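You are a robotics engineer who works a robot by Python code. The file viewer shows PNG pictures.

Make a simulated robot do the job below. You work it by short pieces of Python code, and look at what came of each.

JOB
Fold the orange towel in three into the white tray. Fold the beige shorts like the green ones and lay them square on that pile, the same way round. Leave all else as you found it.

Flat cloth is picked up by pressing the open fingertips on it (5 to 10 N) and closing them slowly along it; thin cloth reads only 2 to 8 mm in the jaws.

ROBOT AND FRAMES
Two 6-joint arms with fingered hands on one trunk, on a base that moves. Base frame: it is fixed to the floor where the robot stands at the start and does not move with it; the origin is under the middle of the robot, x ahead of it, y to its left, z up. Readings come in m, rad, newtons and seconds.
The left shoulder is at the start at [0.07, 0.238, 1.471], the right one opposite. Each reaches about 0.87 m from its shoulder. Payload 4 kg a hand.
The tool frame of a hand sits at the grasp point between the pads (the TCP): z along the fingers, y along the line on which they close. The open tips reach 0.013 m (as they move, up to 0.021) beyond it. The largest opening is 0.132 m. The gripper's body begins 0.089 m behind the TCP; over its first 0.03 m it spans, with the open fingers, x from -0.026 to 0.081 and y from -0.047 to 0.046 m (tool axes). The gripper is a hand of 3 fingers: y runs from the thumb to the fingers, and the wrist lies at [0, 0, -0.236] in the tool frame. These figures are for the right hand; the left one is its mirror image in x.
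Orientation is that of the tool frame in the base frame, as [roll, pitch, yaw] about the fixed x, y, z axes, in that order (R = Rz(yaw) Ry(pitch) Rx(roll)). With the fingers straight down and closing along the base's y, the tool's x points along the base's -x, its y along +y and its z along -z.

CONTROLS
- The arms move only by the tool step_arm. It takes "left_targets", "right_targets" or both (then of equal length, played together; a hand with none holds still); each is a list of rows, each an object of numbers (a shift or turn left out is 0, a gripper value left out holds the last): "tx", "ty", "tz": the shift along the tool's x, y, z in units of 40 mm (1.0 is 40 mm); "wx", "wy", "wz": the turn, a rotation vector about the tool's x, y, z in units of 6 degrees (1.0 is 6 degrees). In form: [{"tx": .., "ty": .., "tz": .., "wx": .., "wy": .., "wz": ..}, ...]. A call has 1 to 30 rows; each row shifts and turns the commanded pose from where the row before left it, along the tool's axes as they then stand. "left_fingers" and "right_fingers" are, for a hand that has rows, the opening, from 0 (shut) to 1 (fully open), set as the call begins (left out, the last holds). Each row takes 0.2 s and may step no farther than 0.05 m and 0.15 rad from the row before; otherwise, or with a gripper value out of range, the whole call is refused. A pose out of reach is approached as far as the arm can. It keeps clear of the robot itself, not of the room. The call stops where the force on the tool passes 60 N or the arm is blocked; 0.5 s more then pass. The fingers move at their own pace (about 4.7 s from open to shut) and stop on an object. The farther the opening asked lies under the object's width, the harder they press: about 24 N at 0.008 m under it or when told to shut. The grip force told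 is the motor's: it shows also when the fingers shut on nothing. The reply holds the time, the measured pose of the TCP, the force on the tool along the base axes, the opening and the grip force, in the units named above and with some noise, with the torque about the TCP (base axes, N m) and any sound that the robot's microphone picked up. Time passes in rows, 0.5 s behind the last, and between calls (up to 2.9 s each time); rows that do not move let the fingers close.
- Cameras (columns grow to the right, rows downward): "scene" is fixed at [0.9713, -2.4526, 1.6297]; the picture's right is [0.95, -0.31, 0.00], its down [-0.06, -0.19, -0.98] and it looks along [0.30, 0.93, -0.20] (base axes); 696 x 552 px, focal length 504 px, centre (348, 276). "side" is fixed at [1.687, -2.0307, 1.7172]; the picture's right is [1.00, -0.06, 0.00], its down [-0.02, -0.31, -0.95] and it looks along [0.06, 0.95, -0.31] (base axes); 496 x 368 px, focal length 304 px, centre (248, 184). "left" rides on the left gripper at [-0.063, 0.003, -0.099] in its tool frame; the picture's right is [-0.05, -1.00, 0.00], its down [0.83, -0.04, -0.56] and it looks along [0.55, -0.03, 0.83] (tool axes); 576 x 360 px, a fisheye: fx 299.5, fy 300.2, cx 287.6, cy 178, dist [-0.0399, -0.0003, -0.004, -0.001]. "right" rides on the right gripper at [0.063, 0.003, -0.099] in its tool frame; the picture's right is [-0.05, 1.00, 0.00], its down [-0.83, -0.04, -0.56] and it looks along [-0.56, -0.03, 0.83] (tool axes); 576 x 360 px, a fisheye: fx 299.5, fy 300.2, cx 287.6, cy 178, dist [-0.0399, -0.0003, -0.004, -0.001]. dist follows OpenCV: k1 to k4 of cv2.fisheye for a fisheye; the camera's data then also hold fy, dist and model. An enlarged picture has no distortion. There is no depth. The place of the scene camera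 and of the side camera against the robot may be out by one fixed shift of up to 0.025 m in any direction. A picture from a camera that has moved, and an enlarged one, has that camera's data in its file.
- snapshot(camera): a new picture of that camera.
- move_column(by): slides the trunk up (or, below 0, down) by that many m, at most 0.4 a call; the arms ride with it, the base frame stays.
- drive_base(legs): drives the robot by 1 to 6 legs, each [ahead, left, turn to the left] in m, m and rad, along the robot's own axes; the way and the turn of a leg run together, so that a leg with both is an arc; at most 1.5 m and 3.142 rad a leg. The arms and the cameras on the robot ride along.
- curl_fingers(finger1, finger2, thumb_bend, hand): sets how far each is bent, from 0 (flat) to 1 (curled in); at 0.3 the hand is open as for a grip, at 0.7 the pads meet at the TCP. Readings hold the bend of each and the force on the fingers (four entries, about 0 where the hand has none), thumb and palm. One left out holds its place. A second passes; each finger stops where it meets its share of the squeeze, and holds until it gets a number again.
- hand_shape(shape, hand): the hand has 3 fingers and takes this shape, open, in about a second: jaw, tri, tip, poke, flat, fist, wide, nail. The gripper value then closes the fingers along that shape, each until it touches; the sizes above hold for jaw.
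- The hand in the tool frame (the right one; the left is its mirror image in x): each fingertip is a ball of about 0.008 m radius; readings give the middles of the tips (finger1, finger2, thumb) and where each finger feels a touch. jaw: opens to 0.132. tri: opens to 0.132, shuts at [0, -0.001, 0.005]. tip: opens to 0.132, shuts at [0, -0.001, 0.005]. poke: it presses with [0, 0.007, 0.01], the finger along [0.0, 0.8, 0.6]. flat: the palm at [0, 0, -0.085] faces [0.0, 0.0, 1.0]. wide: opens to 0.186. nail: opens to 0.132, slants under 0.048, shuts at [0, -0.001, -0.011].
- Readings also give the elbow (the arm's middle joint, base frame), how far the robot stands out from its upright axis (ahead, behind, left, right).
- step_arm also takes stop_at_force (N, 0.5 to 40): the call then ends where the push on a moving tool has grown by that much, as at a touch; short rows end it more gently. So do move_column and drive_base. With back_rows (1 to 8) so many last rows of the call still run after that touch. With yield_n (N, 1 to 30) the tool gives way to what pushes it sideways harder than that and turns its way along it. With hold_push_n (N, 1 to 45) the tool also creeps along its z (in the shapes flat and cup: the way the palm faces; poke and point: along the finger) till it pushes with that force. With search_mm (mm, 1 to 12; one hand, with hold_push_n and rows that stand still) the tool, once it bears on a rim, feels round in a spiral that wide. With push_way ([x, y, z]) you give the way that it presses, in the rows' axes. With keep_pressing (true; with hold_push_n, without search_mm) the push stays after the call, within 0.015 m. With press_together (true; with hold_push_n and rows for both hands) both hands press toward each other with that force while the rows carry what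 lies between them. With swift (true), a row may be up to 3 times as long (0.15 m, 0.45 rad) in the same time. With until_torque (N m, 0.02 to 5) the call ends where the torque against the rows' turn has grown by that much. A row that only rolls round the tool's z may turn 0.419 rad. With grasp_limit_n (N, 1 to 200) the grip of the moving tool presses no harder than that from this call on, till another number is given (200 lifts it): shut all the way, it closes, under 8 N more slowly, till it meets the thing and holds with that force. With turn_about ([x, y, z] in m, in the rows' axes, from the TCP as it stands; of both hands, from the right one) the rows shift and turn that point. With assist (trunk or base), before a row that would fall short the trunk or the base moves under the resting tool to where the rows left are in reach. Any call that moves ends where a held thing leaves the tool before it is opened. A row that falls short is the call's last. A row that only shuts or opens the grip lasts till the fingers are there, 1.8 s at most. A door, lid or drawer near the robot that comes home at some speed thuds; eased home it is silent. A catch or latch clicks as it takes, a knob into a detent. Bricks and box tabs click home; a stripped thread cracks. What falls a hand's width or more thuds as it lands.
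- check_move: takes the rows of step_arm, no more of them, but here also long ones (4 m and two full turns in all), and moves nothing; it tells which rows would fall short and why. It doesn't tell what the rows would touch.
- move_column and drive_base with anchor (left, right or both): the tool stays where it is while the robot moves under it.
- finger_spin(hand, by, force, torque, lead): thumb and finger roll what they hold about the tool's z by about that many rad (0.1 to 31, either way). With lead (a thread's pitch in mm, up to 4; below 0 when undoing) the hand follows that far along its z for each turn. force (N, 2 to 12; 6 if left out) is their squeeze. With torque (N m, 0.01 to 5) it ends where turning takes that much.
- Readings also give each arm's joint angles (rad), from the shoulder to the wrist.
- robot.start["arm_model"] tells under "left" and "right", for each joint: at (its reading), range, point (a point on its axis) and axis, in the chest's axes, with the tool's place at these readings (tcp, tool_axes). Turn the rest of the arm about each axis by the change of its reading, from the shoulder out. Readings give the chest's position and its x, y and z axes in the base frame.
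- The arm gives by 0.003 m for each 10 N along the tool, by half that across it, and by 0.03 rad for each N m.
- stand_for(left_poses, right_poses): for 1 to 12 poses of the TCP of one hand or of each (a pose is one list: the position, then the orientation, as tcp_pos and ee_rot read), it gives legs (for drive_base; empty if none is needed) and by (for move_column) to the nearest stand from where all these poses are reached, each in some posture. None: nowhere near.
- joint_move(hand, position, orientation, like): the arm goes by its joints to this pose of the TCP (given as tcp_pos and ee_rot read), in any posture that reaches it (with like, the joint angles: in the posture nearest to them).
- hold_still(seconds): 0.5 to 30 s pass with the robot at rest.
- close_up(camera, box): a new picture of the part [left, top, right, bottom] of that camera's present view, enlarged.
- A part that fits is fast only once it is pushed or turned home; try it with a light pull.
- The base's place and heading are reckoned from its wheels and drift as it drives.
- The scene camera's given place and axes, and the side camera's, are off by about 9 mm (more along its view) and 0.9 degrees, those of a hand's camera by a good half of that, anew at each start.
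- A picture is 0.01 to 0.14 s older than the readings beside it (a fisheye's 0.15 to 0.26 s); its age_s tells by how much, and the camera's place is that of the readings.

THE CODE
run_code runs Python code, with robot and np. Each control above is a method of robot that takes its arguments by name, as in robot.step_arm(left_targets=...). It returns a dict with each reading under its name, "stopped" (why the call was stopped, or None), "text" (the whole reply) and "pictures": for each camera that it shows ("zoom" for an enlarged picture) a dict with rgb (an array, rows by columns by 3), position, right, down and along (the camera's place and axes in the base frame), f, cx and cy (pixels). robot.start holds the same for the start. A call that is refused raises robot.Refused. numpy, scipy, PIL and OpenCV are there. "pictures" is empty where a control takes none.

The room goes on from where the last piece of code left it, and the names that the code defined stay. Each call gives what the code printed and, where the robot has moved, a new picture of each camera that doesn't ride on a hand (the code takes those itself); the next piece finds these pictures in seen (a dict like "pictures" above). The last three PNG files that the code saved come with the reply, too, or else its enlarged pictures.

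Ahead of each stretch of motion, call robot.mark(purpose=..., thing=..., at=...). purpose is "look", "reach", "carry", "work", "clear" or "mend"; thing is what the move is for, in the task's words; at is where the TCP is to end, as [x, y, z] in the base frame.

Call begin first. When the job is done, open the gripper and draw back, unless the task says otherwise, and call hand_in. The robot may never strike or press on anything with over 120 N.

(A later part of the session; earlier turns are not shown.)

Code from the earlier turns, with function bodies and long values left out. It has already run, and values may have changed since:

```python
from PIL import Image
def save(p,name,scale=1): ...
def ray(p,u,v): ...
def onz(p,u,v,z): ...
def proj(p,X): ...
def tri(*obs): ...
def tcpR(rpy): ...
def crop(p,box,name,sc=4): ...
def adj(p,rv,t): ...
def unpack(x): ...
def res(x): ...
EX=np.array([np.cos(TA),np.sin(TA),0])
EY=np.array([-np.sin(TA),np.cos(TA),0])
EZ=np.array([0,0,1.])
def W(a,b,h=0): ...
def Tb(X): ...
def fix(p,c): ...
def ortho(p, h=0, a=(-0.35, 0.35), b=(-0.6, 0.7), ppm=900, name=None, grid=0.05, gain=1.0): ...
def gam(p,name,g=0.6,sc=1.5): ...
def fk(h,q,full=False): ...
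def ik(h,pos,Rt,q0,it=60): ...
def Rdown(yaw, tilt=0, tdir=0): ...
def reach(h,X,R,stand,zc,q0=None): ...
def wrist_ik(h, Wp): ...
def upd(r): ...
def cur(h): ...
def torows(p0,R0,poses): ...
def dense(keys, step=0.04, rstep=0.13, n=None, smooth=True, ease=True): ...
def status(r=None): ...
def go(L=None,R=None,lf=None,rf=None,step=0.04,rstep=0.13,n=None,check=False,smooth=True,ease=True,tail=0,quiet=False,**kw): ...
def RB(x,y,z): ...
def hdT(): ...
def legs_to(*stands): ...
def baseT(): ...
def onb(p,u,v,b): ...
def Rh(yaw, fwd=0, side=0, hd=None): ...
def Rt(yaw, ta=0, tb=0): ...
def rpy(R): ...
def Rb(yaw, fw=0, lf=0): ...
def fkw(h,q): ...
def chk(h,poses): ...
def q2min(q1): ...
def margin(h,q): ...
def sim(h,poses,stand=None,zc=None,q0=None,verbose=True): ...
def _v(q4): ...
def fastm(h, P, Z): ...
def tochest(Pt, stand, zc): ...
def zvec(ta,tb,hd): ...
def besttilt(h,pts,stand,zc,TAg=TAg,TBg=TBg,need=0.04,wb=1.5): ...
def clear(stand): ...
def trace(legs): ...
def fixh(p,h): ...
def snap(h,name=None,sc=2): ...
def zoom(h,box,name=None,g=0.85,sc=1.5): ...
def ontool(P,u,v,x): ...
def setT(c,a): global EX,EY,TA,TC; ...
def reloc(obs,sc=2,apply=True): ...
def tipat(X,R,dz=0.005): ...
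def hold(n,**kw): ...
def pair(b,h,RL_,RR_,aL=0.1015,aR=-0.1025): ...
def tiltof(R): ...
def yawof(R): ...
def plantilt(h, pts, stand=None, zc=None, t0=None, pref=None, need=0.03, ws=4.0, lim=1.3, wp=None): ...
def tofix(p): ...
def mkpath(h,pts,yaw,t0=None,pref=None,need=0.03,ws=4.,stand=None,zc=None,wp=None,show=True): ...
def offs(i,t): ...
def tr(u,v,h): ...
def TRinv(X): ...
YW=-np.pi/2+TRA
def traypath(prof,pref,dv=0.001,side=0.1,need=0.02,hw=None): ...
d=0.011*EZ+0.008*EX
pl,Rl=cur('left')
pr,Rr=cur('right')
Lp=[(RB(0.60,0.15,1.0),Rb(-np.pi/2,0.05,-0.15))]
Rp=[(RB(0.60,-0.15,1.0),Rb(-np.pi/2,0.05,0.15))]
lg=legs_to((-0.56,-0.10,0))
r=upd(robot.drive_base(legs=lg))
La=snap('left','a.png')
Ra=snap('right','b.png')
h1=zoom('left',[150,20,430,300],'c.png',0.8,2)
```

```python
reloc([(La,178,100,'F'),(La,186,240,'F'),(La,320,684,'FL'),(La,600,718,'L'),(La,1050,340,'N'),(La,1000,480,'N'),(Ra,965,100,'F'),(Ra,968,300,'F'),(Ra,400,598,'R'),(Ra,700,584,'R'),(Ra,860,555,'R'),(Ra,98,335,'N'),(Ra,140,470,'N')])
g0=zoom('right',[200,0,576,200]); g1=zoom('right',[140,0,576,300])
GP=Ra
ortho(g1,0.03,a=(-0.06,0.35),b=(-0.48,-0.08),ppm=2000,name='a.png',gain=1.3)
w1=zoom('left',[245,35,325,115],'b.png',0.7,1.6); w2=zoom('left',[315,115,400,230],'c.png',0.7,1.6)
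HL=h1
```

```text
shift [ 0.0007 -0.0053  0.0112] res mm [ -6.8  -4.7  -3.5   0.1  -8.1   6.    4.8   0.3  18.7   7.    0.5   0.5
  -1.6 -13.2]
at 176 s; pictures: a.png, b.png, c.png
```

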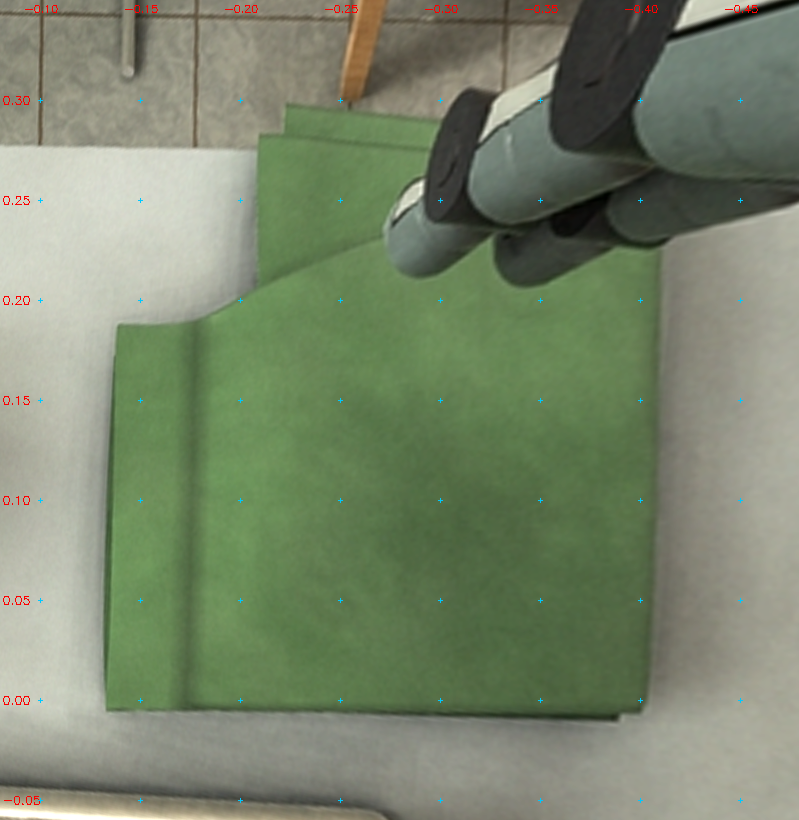

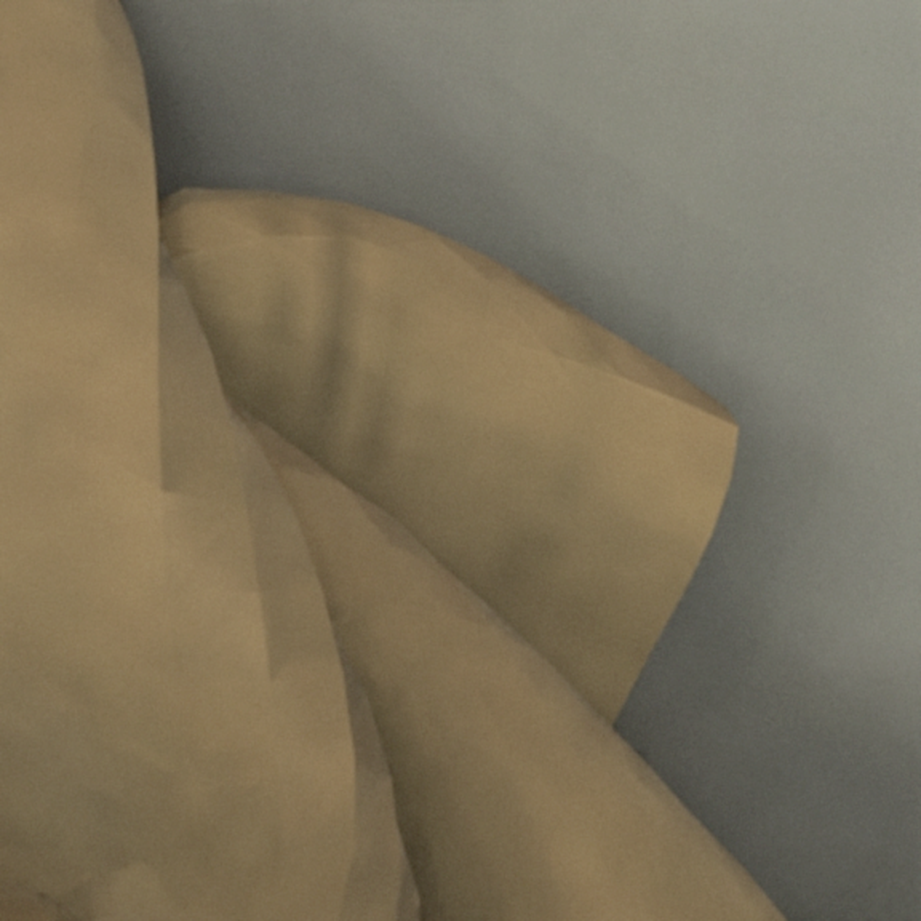

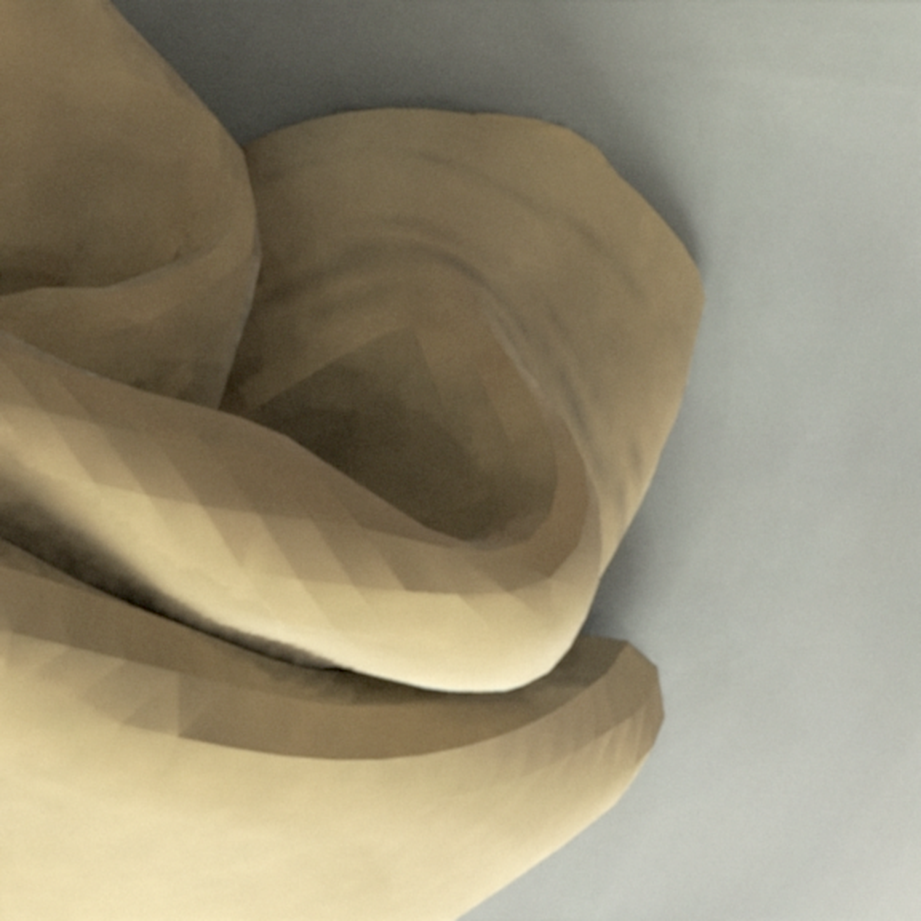

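```python
try:
    q=zoom('right',[0,0,576,30],'a.png',0.7,2.0); print(q['f'],q['cx'],q['cy'])
except Exception as e: print(e)
sd2=tofix(zoom('side',[68,178,108,208],'b.png',0.6,2.4))
H2=tofix(zoom('scene',[66,292,126,334]))
X,e=tri((w1,738/1.6,427/1.6),(H2,479/1.8,727/1.8)); print('corner',Tb(X).round(4),e)
X2,e=tri((w1,345/1.6,235/1.6),(H2,655/1.8,705/1.8)); print('seam line',Tb(X2).round(4),e)
ortho(HL,0.015,a=(-0.12,0.24),b=(-0.08,0.32),ppm=2500,name='c.png',gain=1.3)
```

```text
134.3 287.8 287.8
corner [0.0248 0.0318 0.0138] [0.001, 0.001]
seam line [0.0627 0.0171 0.0177] [0.0025, 0.0025]
at 176 s; pictures: a.png, b.png, c.png
```

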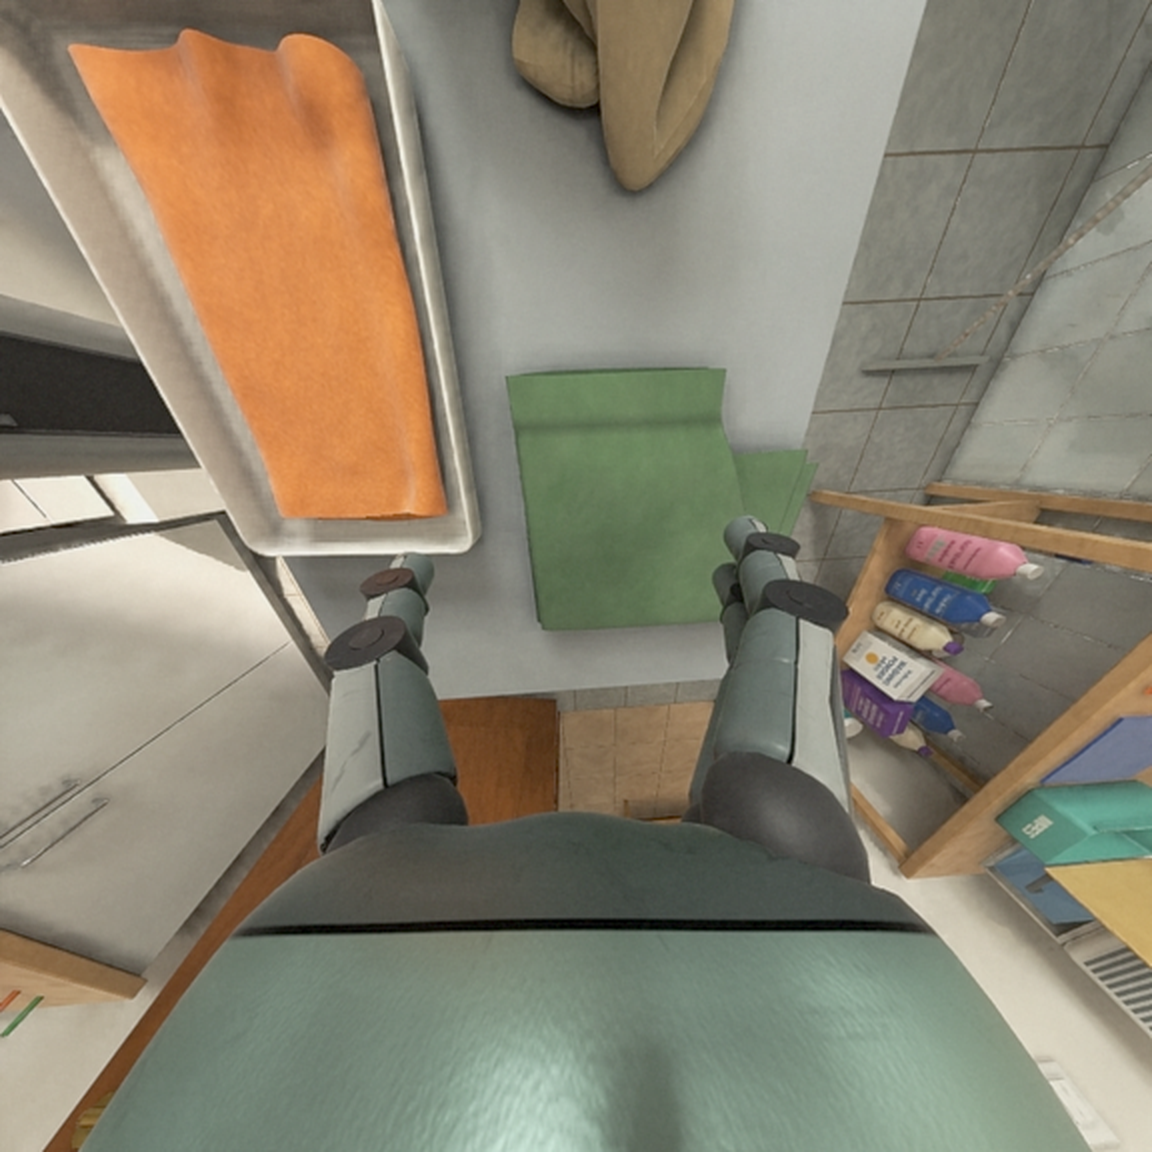

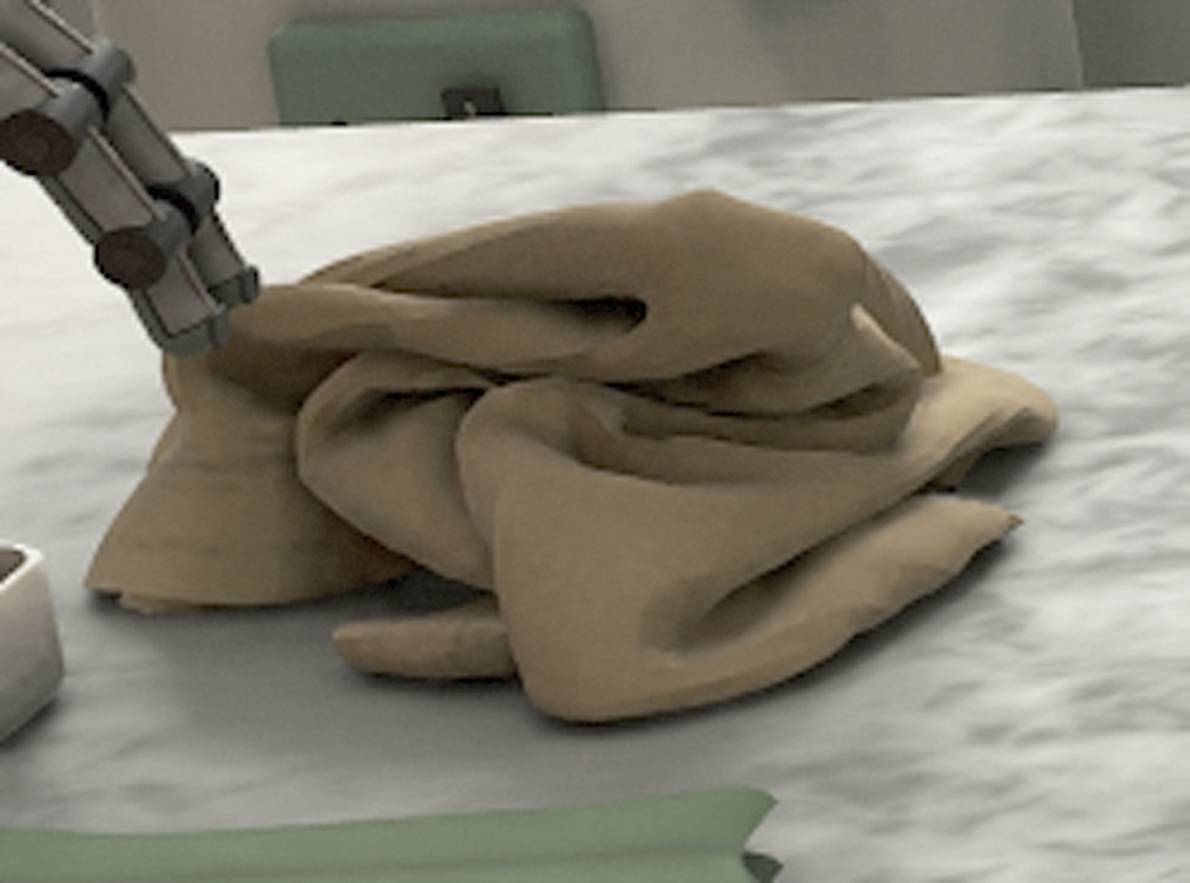

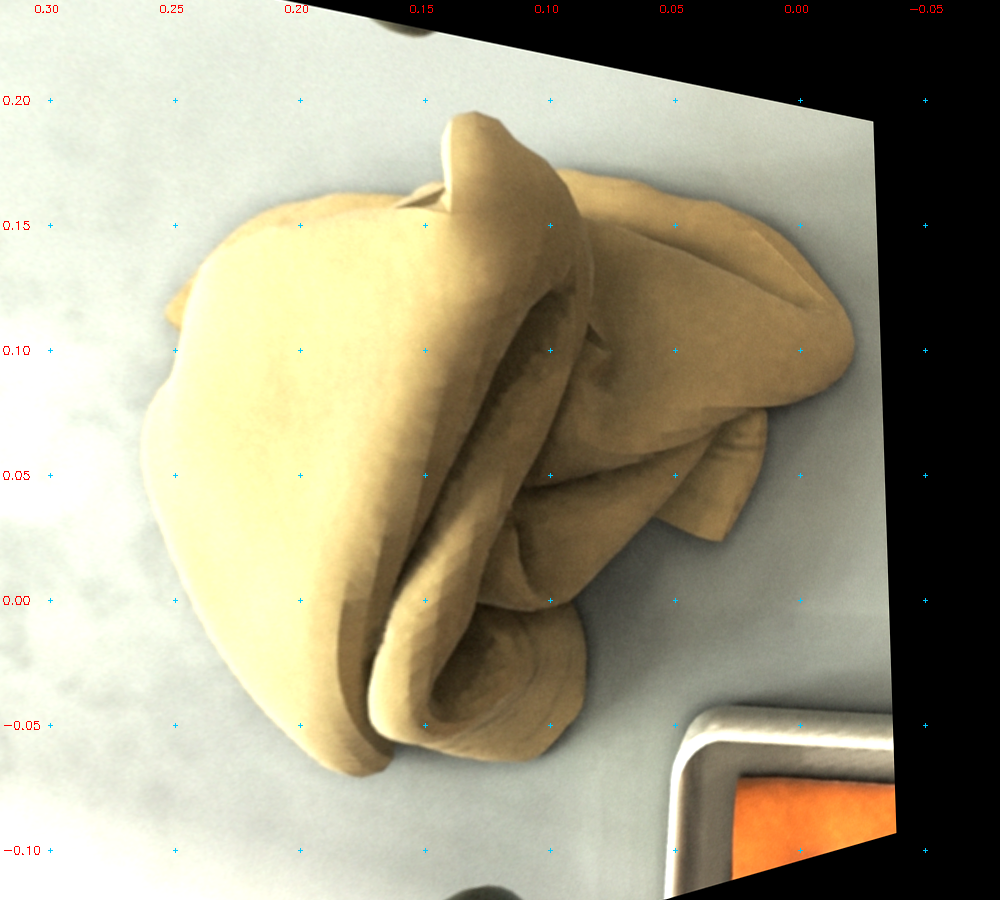

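```python
yaw1=1.12; ec=np.array([np.cos(yaw1-np.pi/2),np.sin(yaw1-np.pi/2),0])
c1=np.array([0.059,0.031,0.0])-0.028*ec; print(c1,baseT())
for zc in (1.386,1.36,1.34):
    o=sim('left',[(W(*(c1+[0,0,hh])),Rt(y)) for hh,y in((0.2,-1.0),(0.16,0),(0.1,yaw1),(0.015,yaw1))],zc=zc,verbose=False); print(zc,[(round(x[1],3),round(x[2],2),x[3]) for x in o],o[-1][0].round(2))
```

```text
[0.03379719 0.04319911 0.        ] [-0.5616 -0.0884 -0.0079]
1.386 [(0.0, np.float64(0.05), 1), (0.0, np.float64(0.05), 1), (0.0, np.float64(0.06), 1), (0.0, np.float64(0.12), 1)] [ 0.73 -0.17  0.    0.54 -0.13 -1.28  2.85]
1.36 [(0.0, np.float64(0.03), 5), (0.0, np.float64(0.05), 1), (0.0, np.float64(0.06), 1), (0.0, np.float64(0.09), 1)] [ 0.67 -0.17  0.    0.73 -0.14 -1.41  2.83]
1.34 [(0.007, np.float64(0.0), 5), (0.0, np.float64(0.05), 1), (0.0, np.float64(0.05), 1), (0.0, np.float64(0.08), 1)] [ 0.65 -0.18  0.    0.83 -0.14 -1.49  2.82]
at 176 s; pictures: none, as the robot has not moved
```

```python
Lp=[(W(*(c1+[-0.005,0,0.15])),Rt(0.0)),(W(*(c1+[-0.008,0.0,0.10])),Rt(yaw1)),(W(*(c1+[-0.008,0.0,0.055])),Rt(yaw1))]
r=go(Lp,check=True)
if 'fall short' not in r['text']:
    robot.mark(purpose='reach',thing='beige shorts',at=[float(v) for v in W(*(c1+[0,0,0.016]))])
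    go(Lp,lf=0.31)
    La=snap('left','a.png')
    zs=tofix(zoom('scene',[60,280,126,334],'b.png',0.7,1.6)); Ra2=zoom('right',[200,0,400,30],'c.png',0.7,1.8)
```

```text
23 rows: every row is in reach
left fingertips at the last pose, as now bent (base frame): [[0.388, 0.352, 0.85], [0.381, 0.329, 0.85], [0.527, 0.296, 0.851]]
left err [ 0.3 -0.  -0.1] rot 0.007
l T [0.0261 0.0431 0.0549] F [0.1 0.4 0. ] w 0.0406 g 0.0 q [ 0.6  -0.19  0.    0.89 -0.16 -1.51  2.82]
r T [ 0.0384 -0.2434  0.1999] F [0.  0.1 0.3] w 0.1311 g 0.0 q [ 0.62 -0.12  0.    1.34  0.05 -1.89  0.09]
base [-0.1065, 0.1017, 0.14] chest z 1.3859 stopped None t 181.4
at 181 s; pictures: scene, side, a.png, b.png, c.png
```

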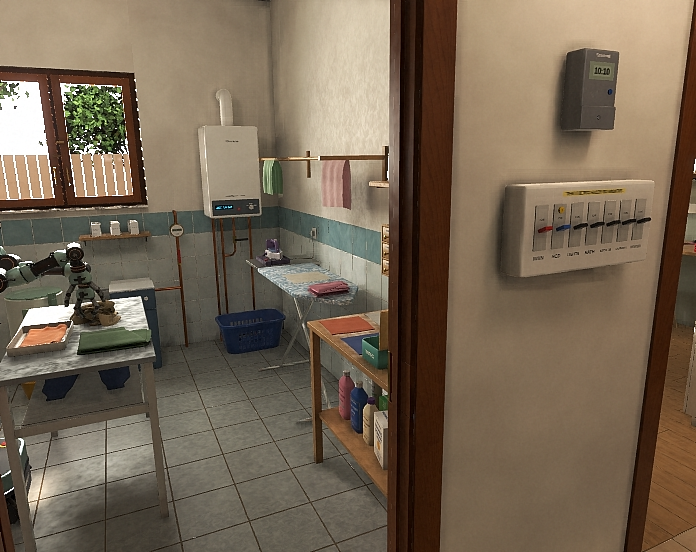

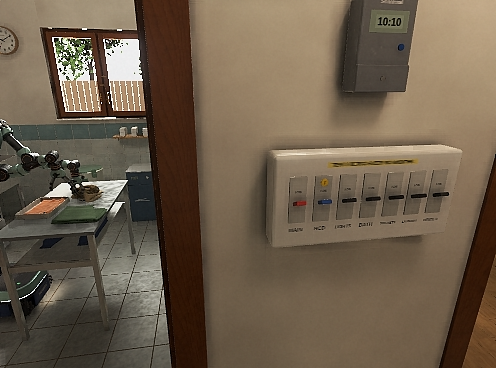

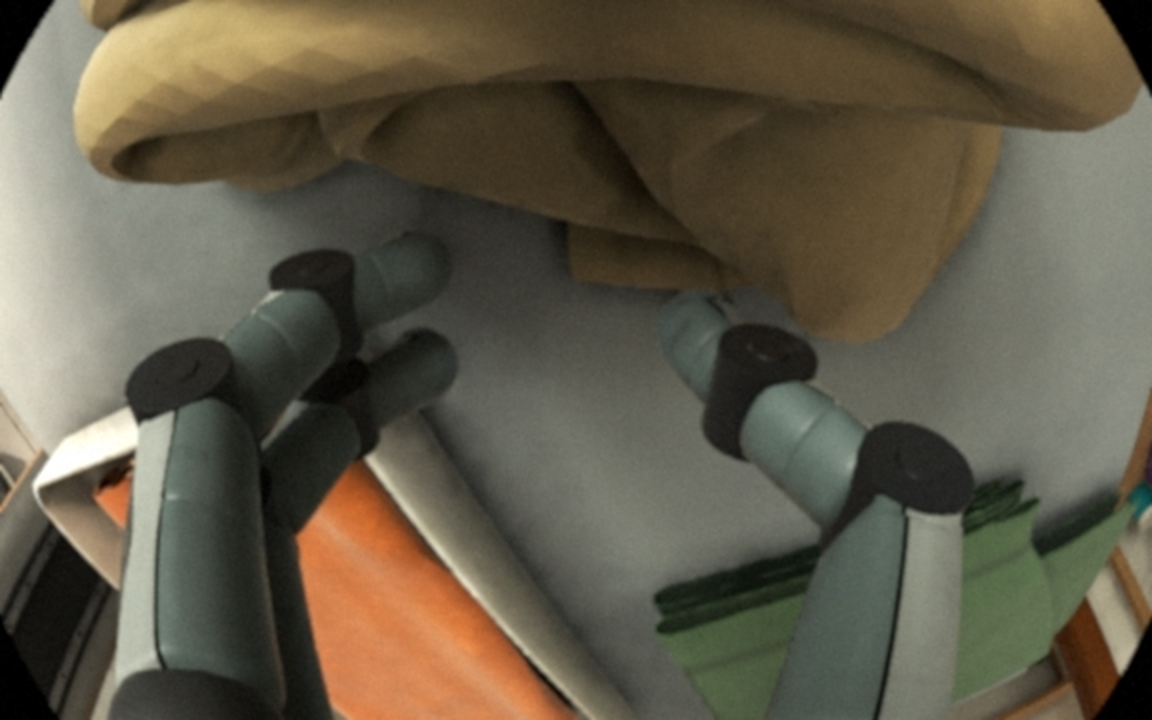

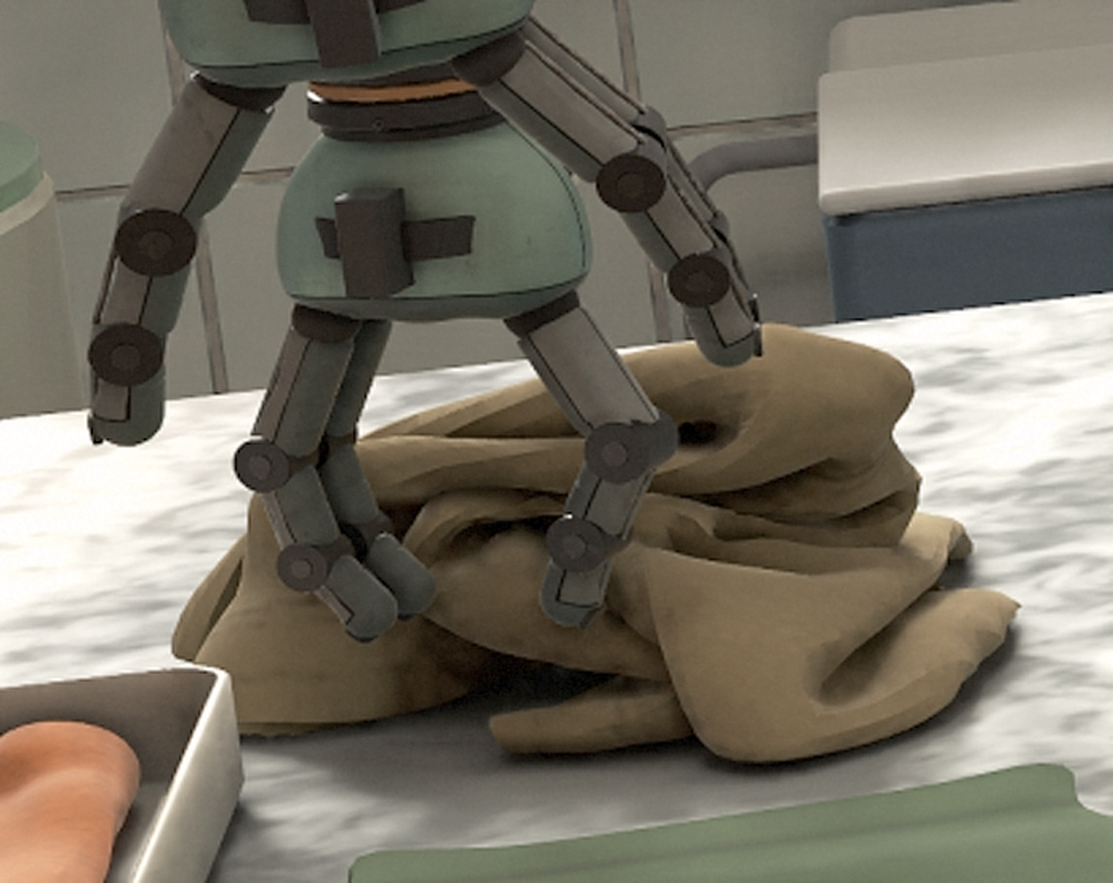

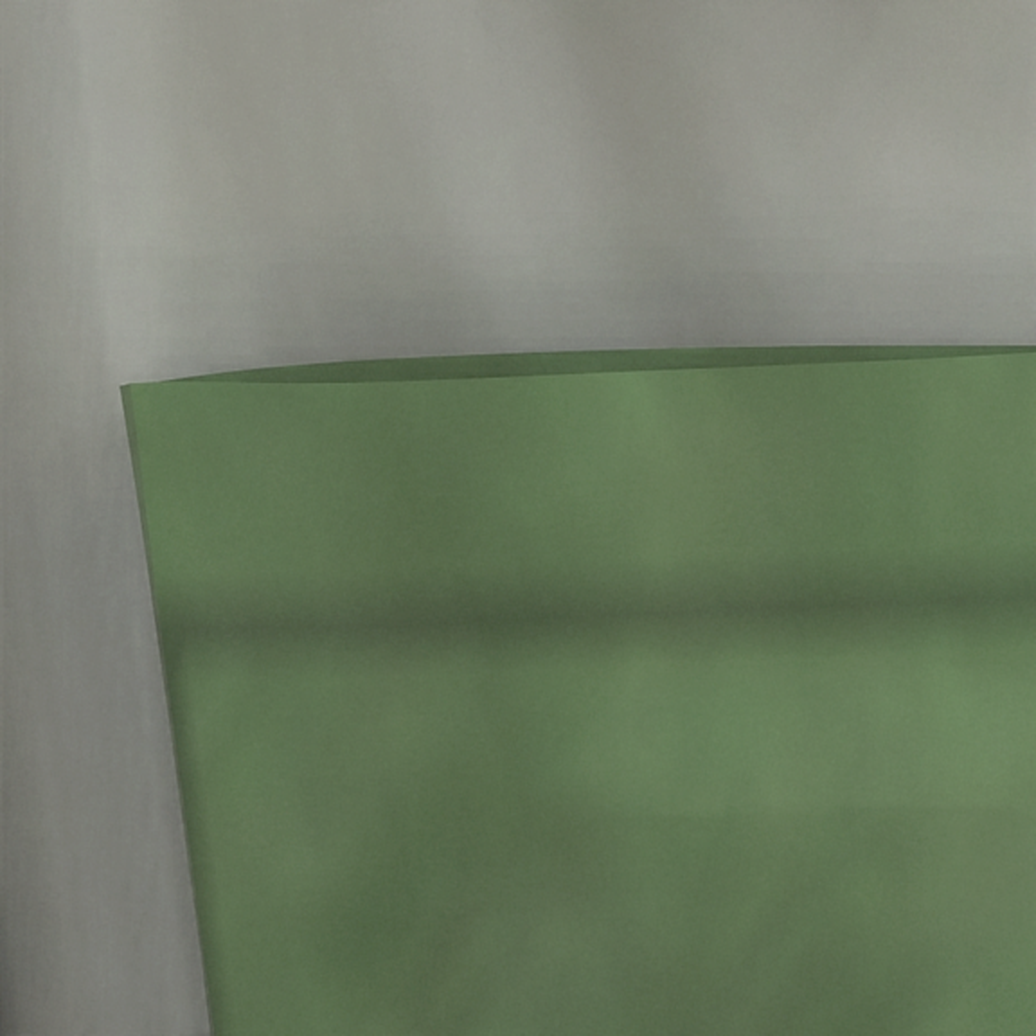

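```python
X,e=tri((w1,738/1.6,427/1.6),(La,573/2,280/2)); print('corner',Tb(X).round(4),e, Tb(onz(La,700/2,289/2,0.815)).round(4))
c1b=c1+np.array([0.002,0.004,0])
go([(W(*(c1+[-0.005,0.0,0.036])),Rt(yaw1)),(W(*(c1b+[0,0,0.026])),Rt(yaw1))],step=0.008,quiet=True)
r=hold(7,hands=('left',),hold_push_n=6); status()
La=snap('left','a.png'); zs=tofix(zoom('scene',[66,292,126,334],'b.png',0.7,1.6))
```

```text
corner [0.0227 0.0325 0.0062] [0.0008, 0.0008] [0.0536 0.0218 0.015 ]
l T [0.0378 0.0469 0.0157] F [-1.3 -0.5  6. ] w 0.0412 g 0.1 q [ 0.71 -0.17  0.    0.58 -0.14 -1.29  2.84]
r T [ 0.0375 -0.2436  0.2001] F [0.1 0.  0.3] w 0.1311 g 0.2 q [ 0.62 -0.12  0.    1.33  0.05 -1.89  0.09]
base [-0.1066, 0.1017, 0.14] chest z 1.3861 stopped None t 184.4
at 184 s; pictures: scene, side, a.png, b.png
```

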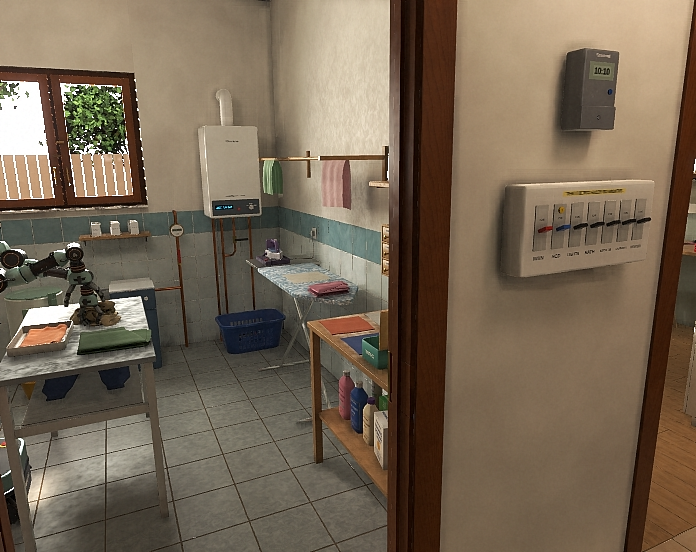

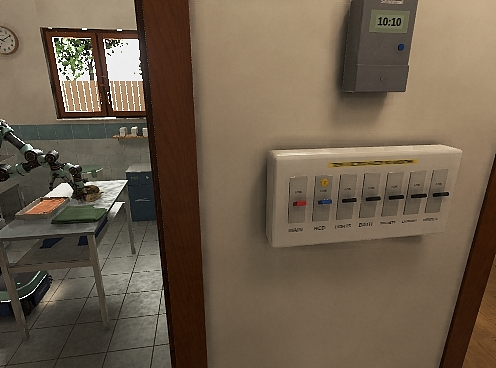

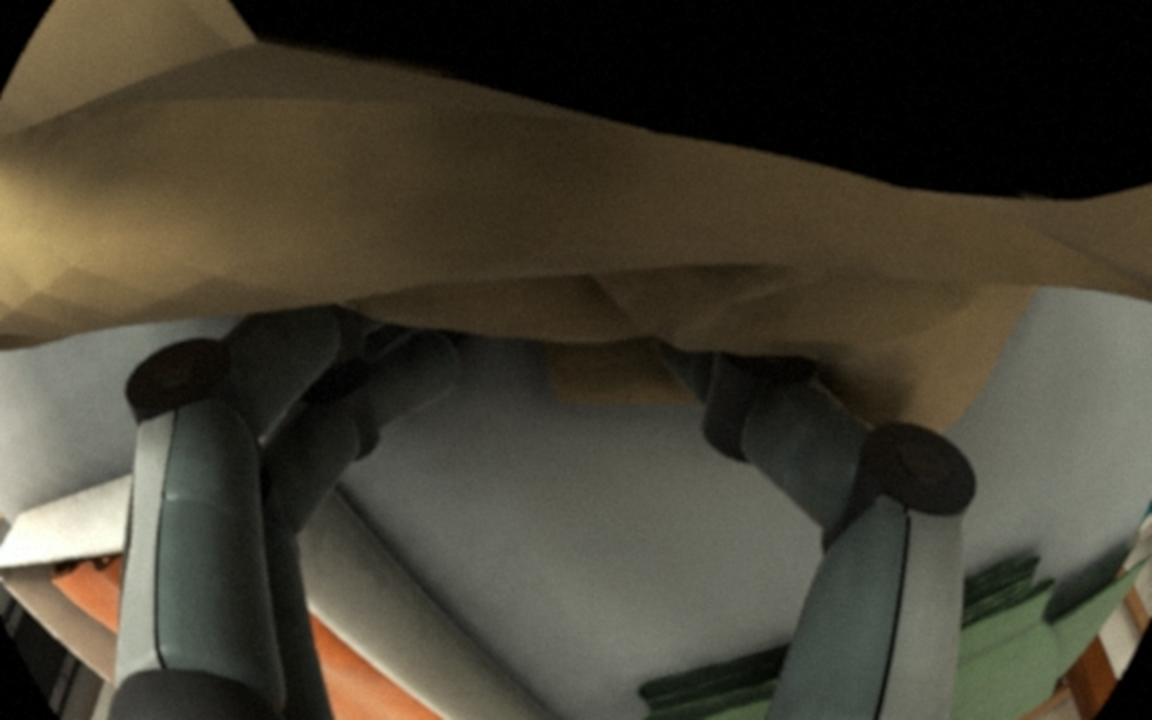

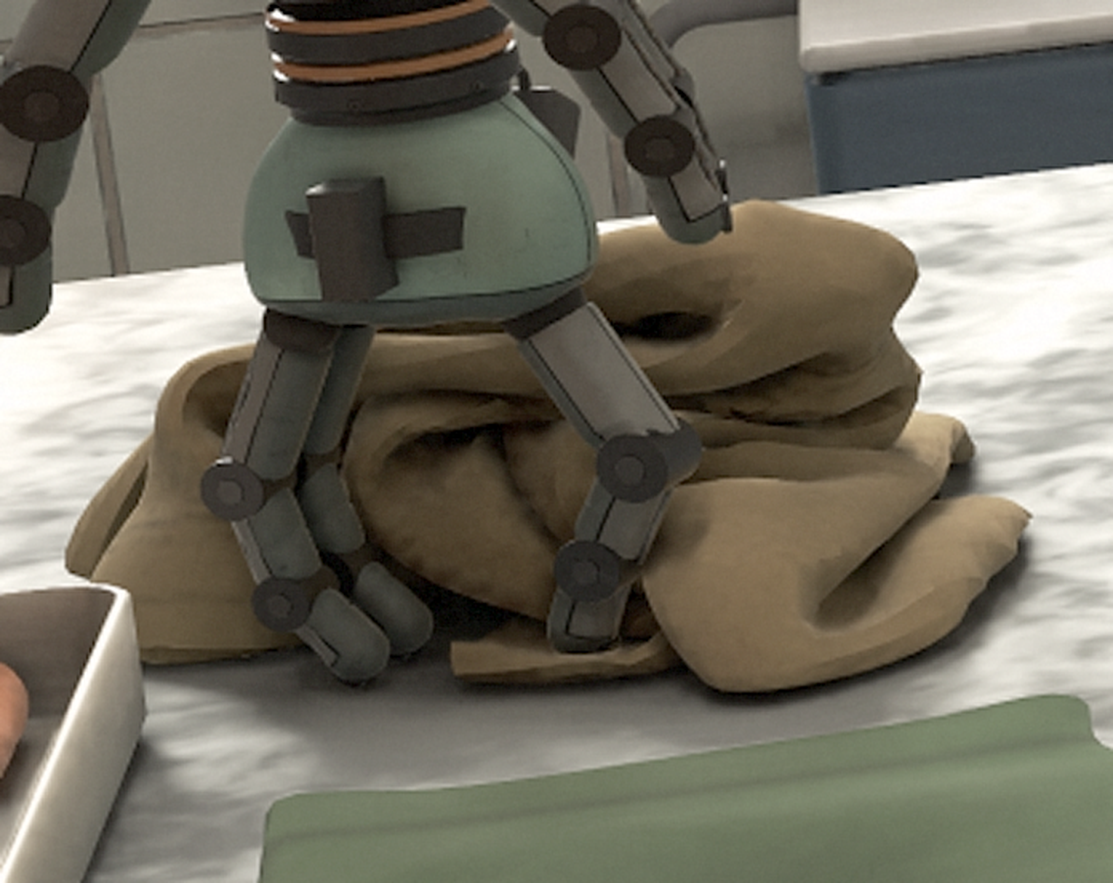

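```python
robot.mark(purpose='work',thing='beige shorts',at=[float(v) for v in W(*(c1b+[0,0,0.016]))])
r=hold(11,hands=('left',),hold_push_n=6,left_fingers=0,grasp_limit_n=22); status()
zs=tofix(zoom('scene',[66,292,126,334],'a.png',0.7,1.4))
p,R=cur('left')
go([(p+0.012*EZ-0.012*EY-0.008*EX,R),(p+0.04*EZ-0.03*EY-0.015*EX,R)],step=0.012)
La=snap('left','b.png'); zs=tofix(zoom('scene',[60,286,126,334],'c.png',0.7,1.6))
```

```text
l T [0.0381 0.0467 0.0154] F [-0.5  0.7  7.3] w 0.0017 g 22.3 q [ 0.72 -0.17  0.    0.57 -0.14 -1.28  2.85]
r T [ 0.0374 -0.2435  0.2004] F [0.  0.1 0.2] w 0.1311 g 0.1 q [ 0.62 -0.12  0.    1.34  0.05 -1.89  0.09]
base [-0.1065, 0.1017, 0.14] chest z 1.3861 stopped None t 188.9
left err [-2.8  0.7 -2.6] rot 0.005
l T [0.0204 0.0178 0.0528] F [ 0.5  0.6 -0.6] w 0.0014 g 22.0 q [ 0.58 -0.24  0.    0.9  -0.21 -1.49  2.85]
r T [ 0.0379 -0.2435  0.2002] F [0.  0.1 0.3] w 0.1311 g 0.0 q [ 0.62 -0.12  0.    1.34  0.05 -1.89  0.09]
base [-0.1066, 0.1017, 0.14] chest z 1.386 stopped None t 190.3
at 191 s; pictures: scene, side, a.png, b.png, c.png
```

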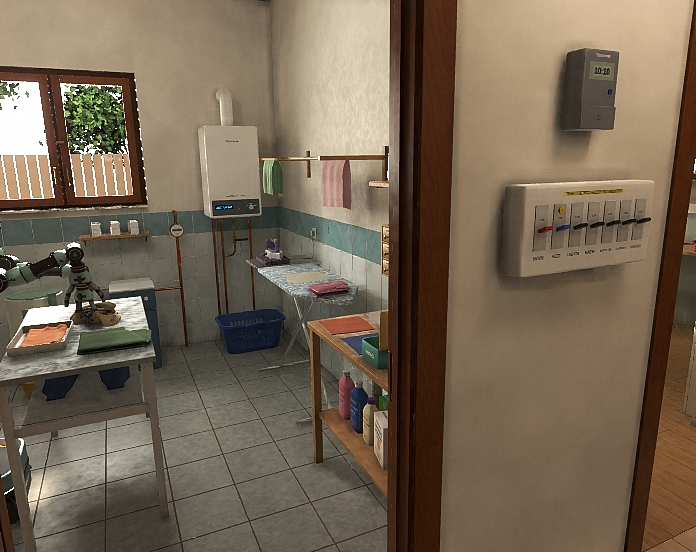

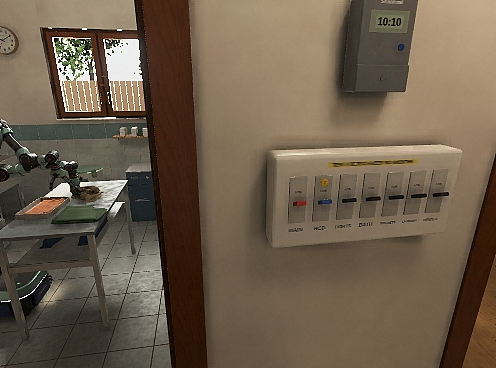

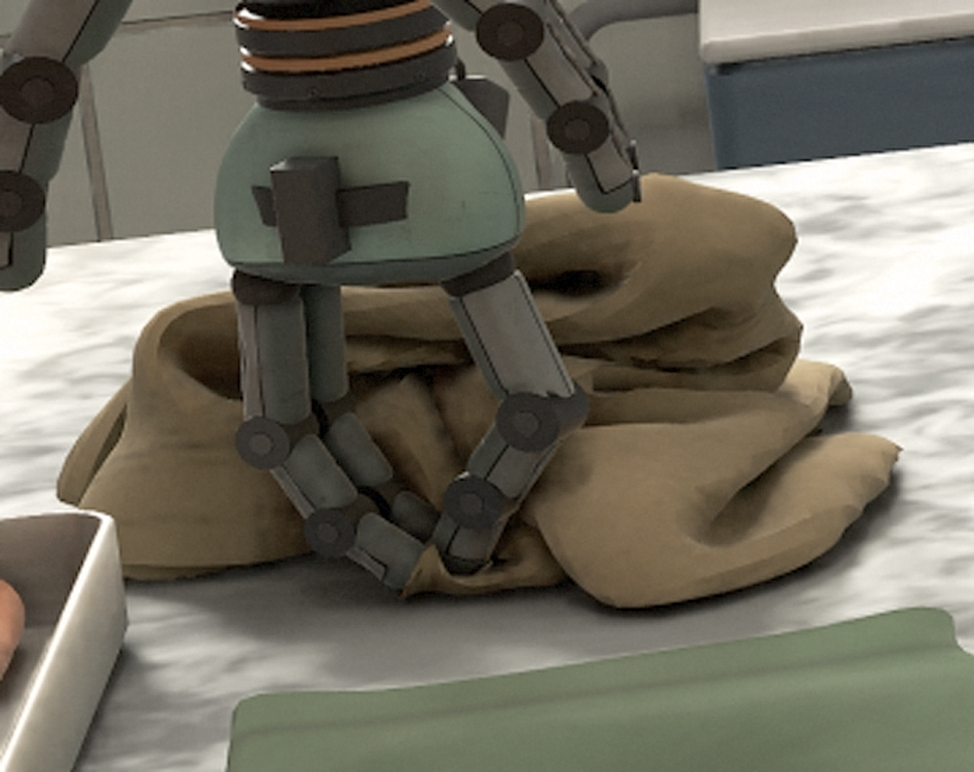

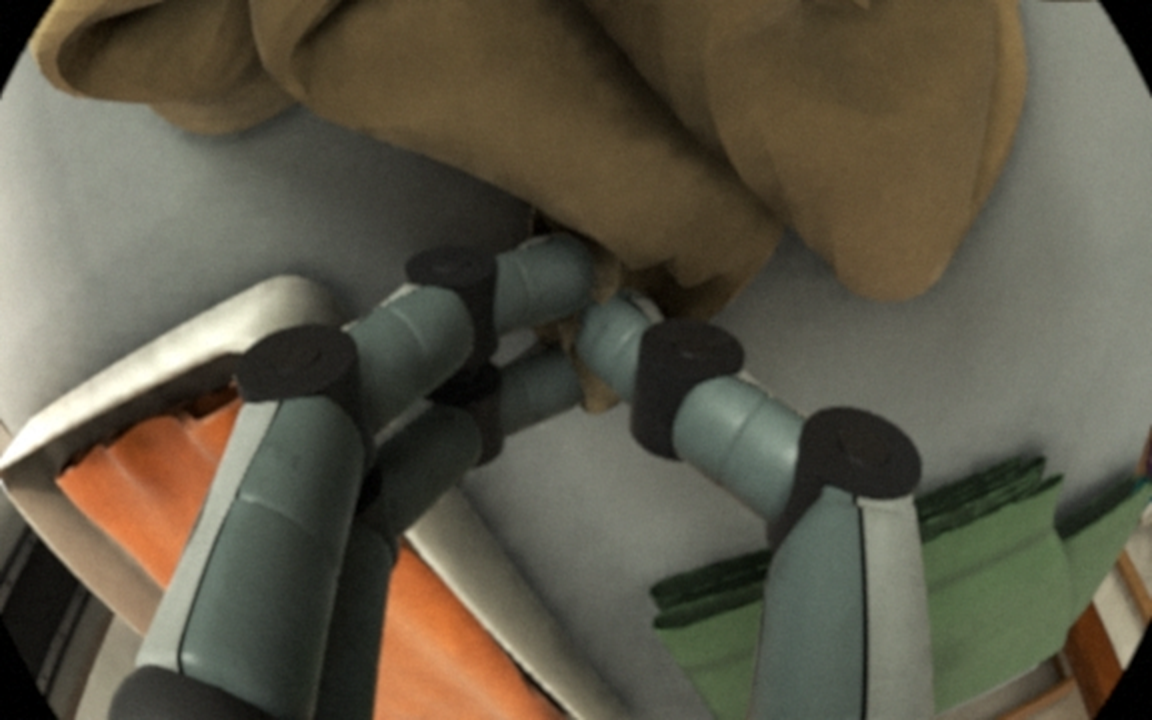

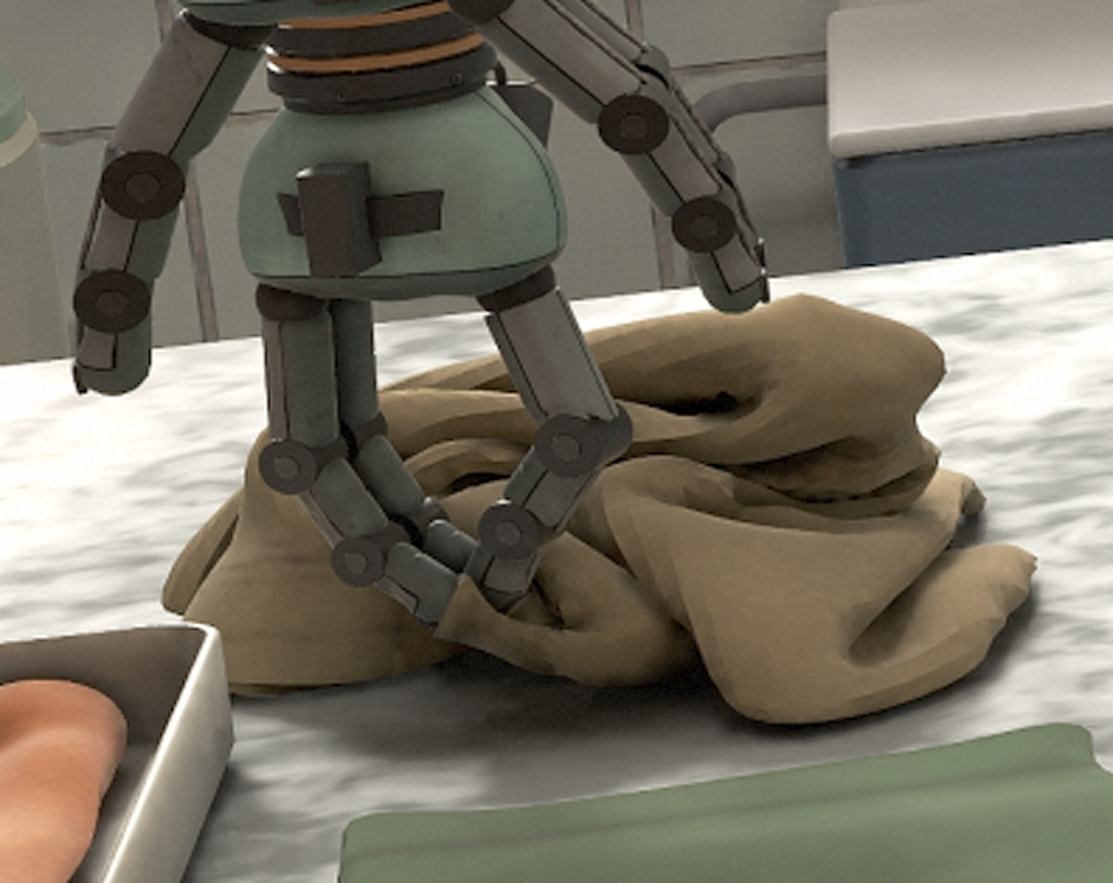

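```python
robot.mark(purpose='work',thing='beige shorts',at=[float(v) for v in W(-0.01,0.17,0.52)])
hold(1,hands=('left',),left_fingers=0,grasp_limit_n=200)
r=upd(robot.move_column(by=0.10)); status()
pts=[(0.015,0.05,0.22),(0.0,0.11,0.32),(-0.01,0.15,0.42),(-0.01,0.17,0.52)]
Lp=mkpath('left',pts,[0.95,0.7,0.45,0.2],pref=(0.1,0))
sim('left',Lp)
r=go(Lp,check=True)
if 'fall short' not in r['text']:
    go(Lp,step=0.02)
    zs=tofix(zoom('scene',[20,200,150,345],'a.png',0.7,1.8)); zd=tofix(zoom('side',[35,115,135,215],'b.png',0.7,2.6)); La=snap('left','c.png')
```

```text
l T [0.0211 0.0179 0.1525] F [ 0.1  0.1 -0.9] w 0.0009 g 23.5 q [ 0.59 -0.24  0.    0.9  -0.21 -1.49  2.85]
r T [ 0.0386 -0.2433  0.2992] F [0.1 0.2 0.2] w 0.1311 g 0.0 q [ 0.62 -0.12  0.    1.34  0.05 -1.89  0.09]
base [-0.1066, 0.1017, 0.14] chest z 1.4857 stopped None t 193.1
left [(0.05, -0.1), (0.2, -0.2), (0.35, -0.3), (0.45, -0.4)] [0.04, 0.08, 0.04, 0.08]
l [0.01 0.05 0.22] e 0.000 q [ 0.5  -0.16  0.    1.26 -0.04 -1.72  2.59] m 0.04 j1 elbow [-0.31  0.1   0.42]
l [0.   0.11 0.32] e 0.000 q [ 0.43  0.04  0.    1.7   0.26 -1.92  2.38] m 0.09 j5 elbow [-0.33  0.16  0.4 ]
l [-0.01  0.15  0.42] e 0.000 q [ 0.46  0.32  0.    1.94  0.67 -1.96  2.34] m 0.05 j5 elbow [-0.33  0.25  0.42]
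l [-0.01  0.17  0.52] e 0.000 q [ 0.6   0.55  0.    1.99  1.02 -1.92  2.27] m 0.09 j5 elbow [-0.31  0.31  0.47]
12 rows: every row is in reach
left fingertips at the last pose, as now bent (base frame): [[0.412, 0.444, 1.32], [0.391, 0.434, 1.313], [0.404, 0.428, 1.323]]
left err [-1.   0.9 -0.2] rot 0.004
l T [-0.0108  0.171   0.5198] F [-0.5  0.2 -1.9] w 0.0009 g 23.5 q [ 0.58  0.56  0.    2.02  1.02 -1.92  2.3 ]
r T [ 0.0383 -0.2429  0.3002] F [-0.1  0.1  0.2] w 0.1311 g 0.1 q [ 0.62 -0.12  0.    1.34  0.05 -1.89  0.09]
base [-0.1066, 0.1017, 0.14] chest z 1.4857 stopped None t 198.7
at 200 s; pictures: scene, side, a.png, b.png, c.png
```

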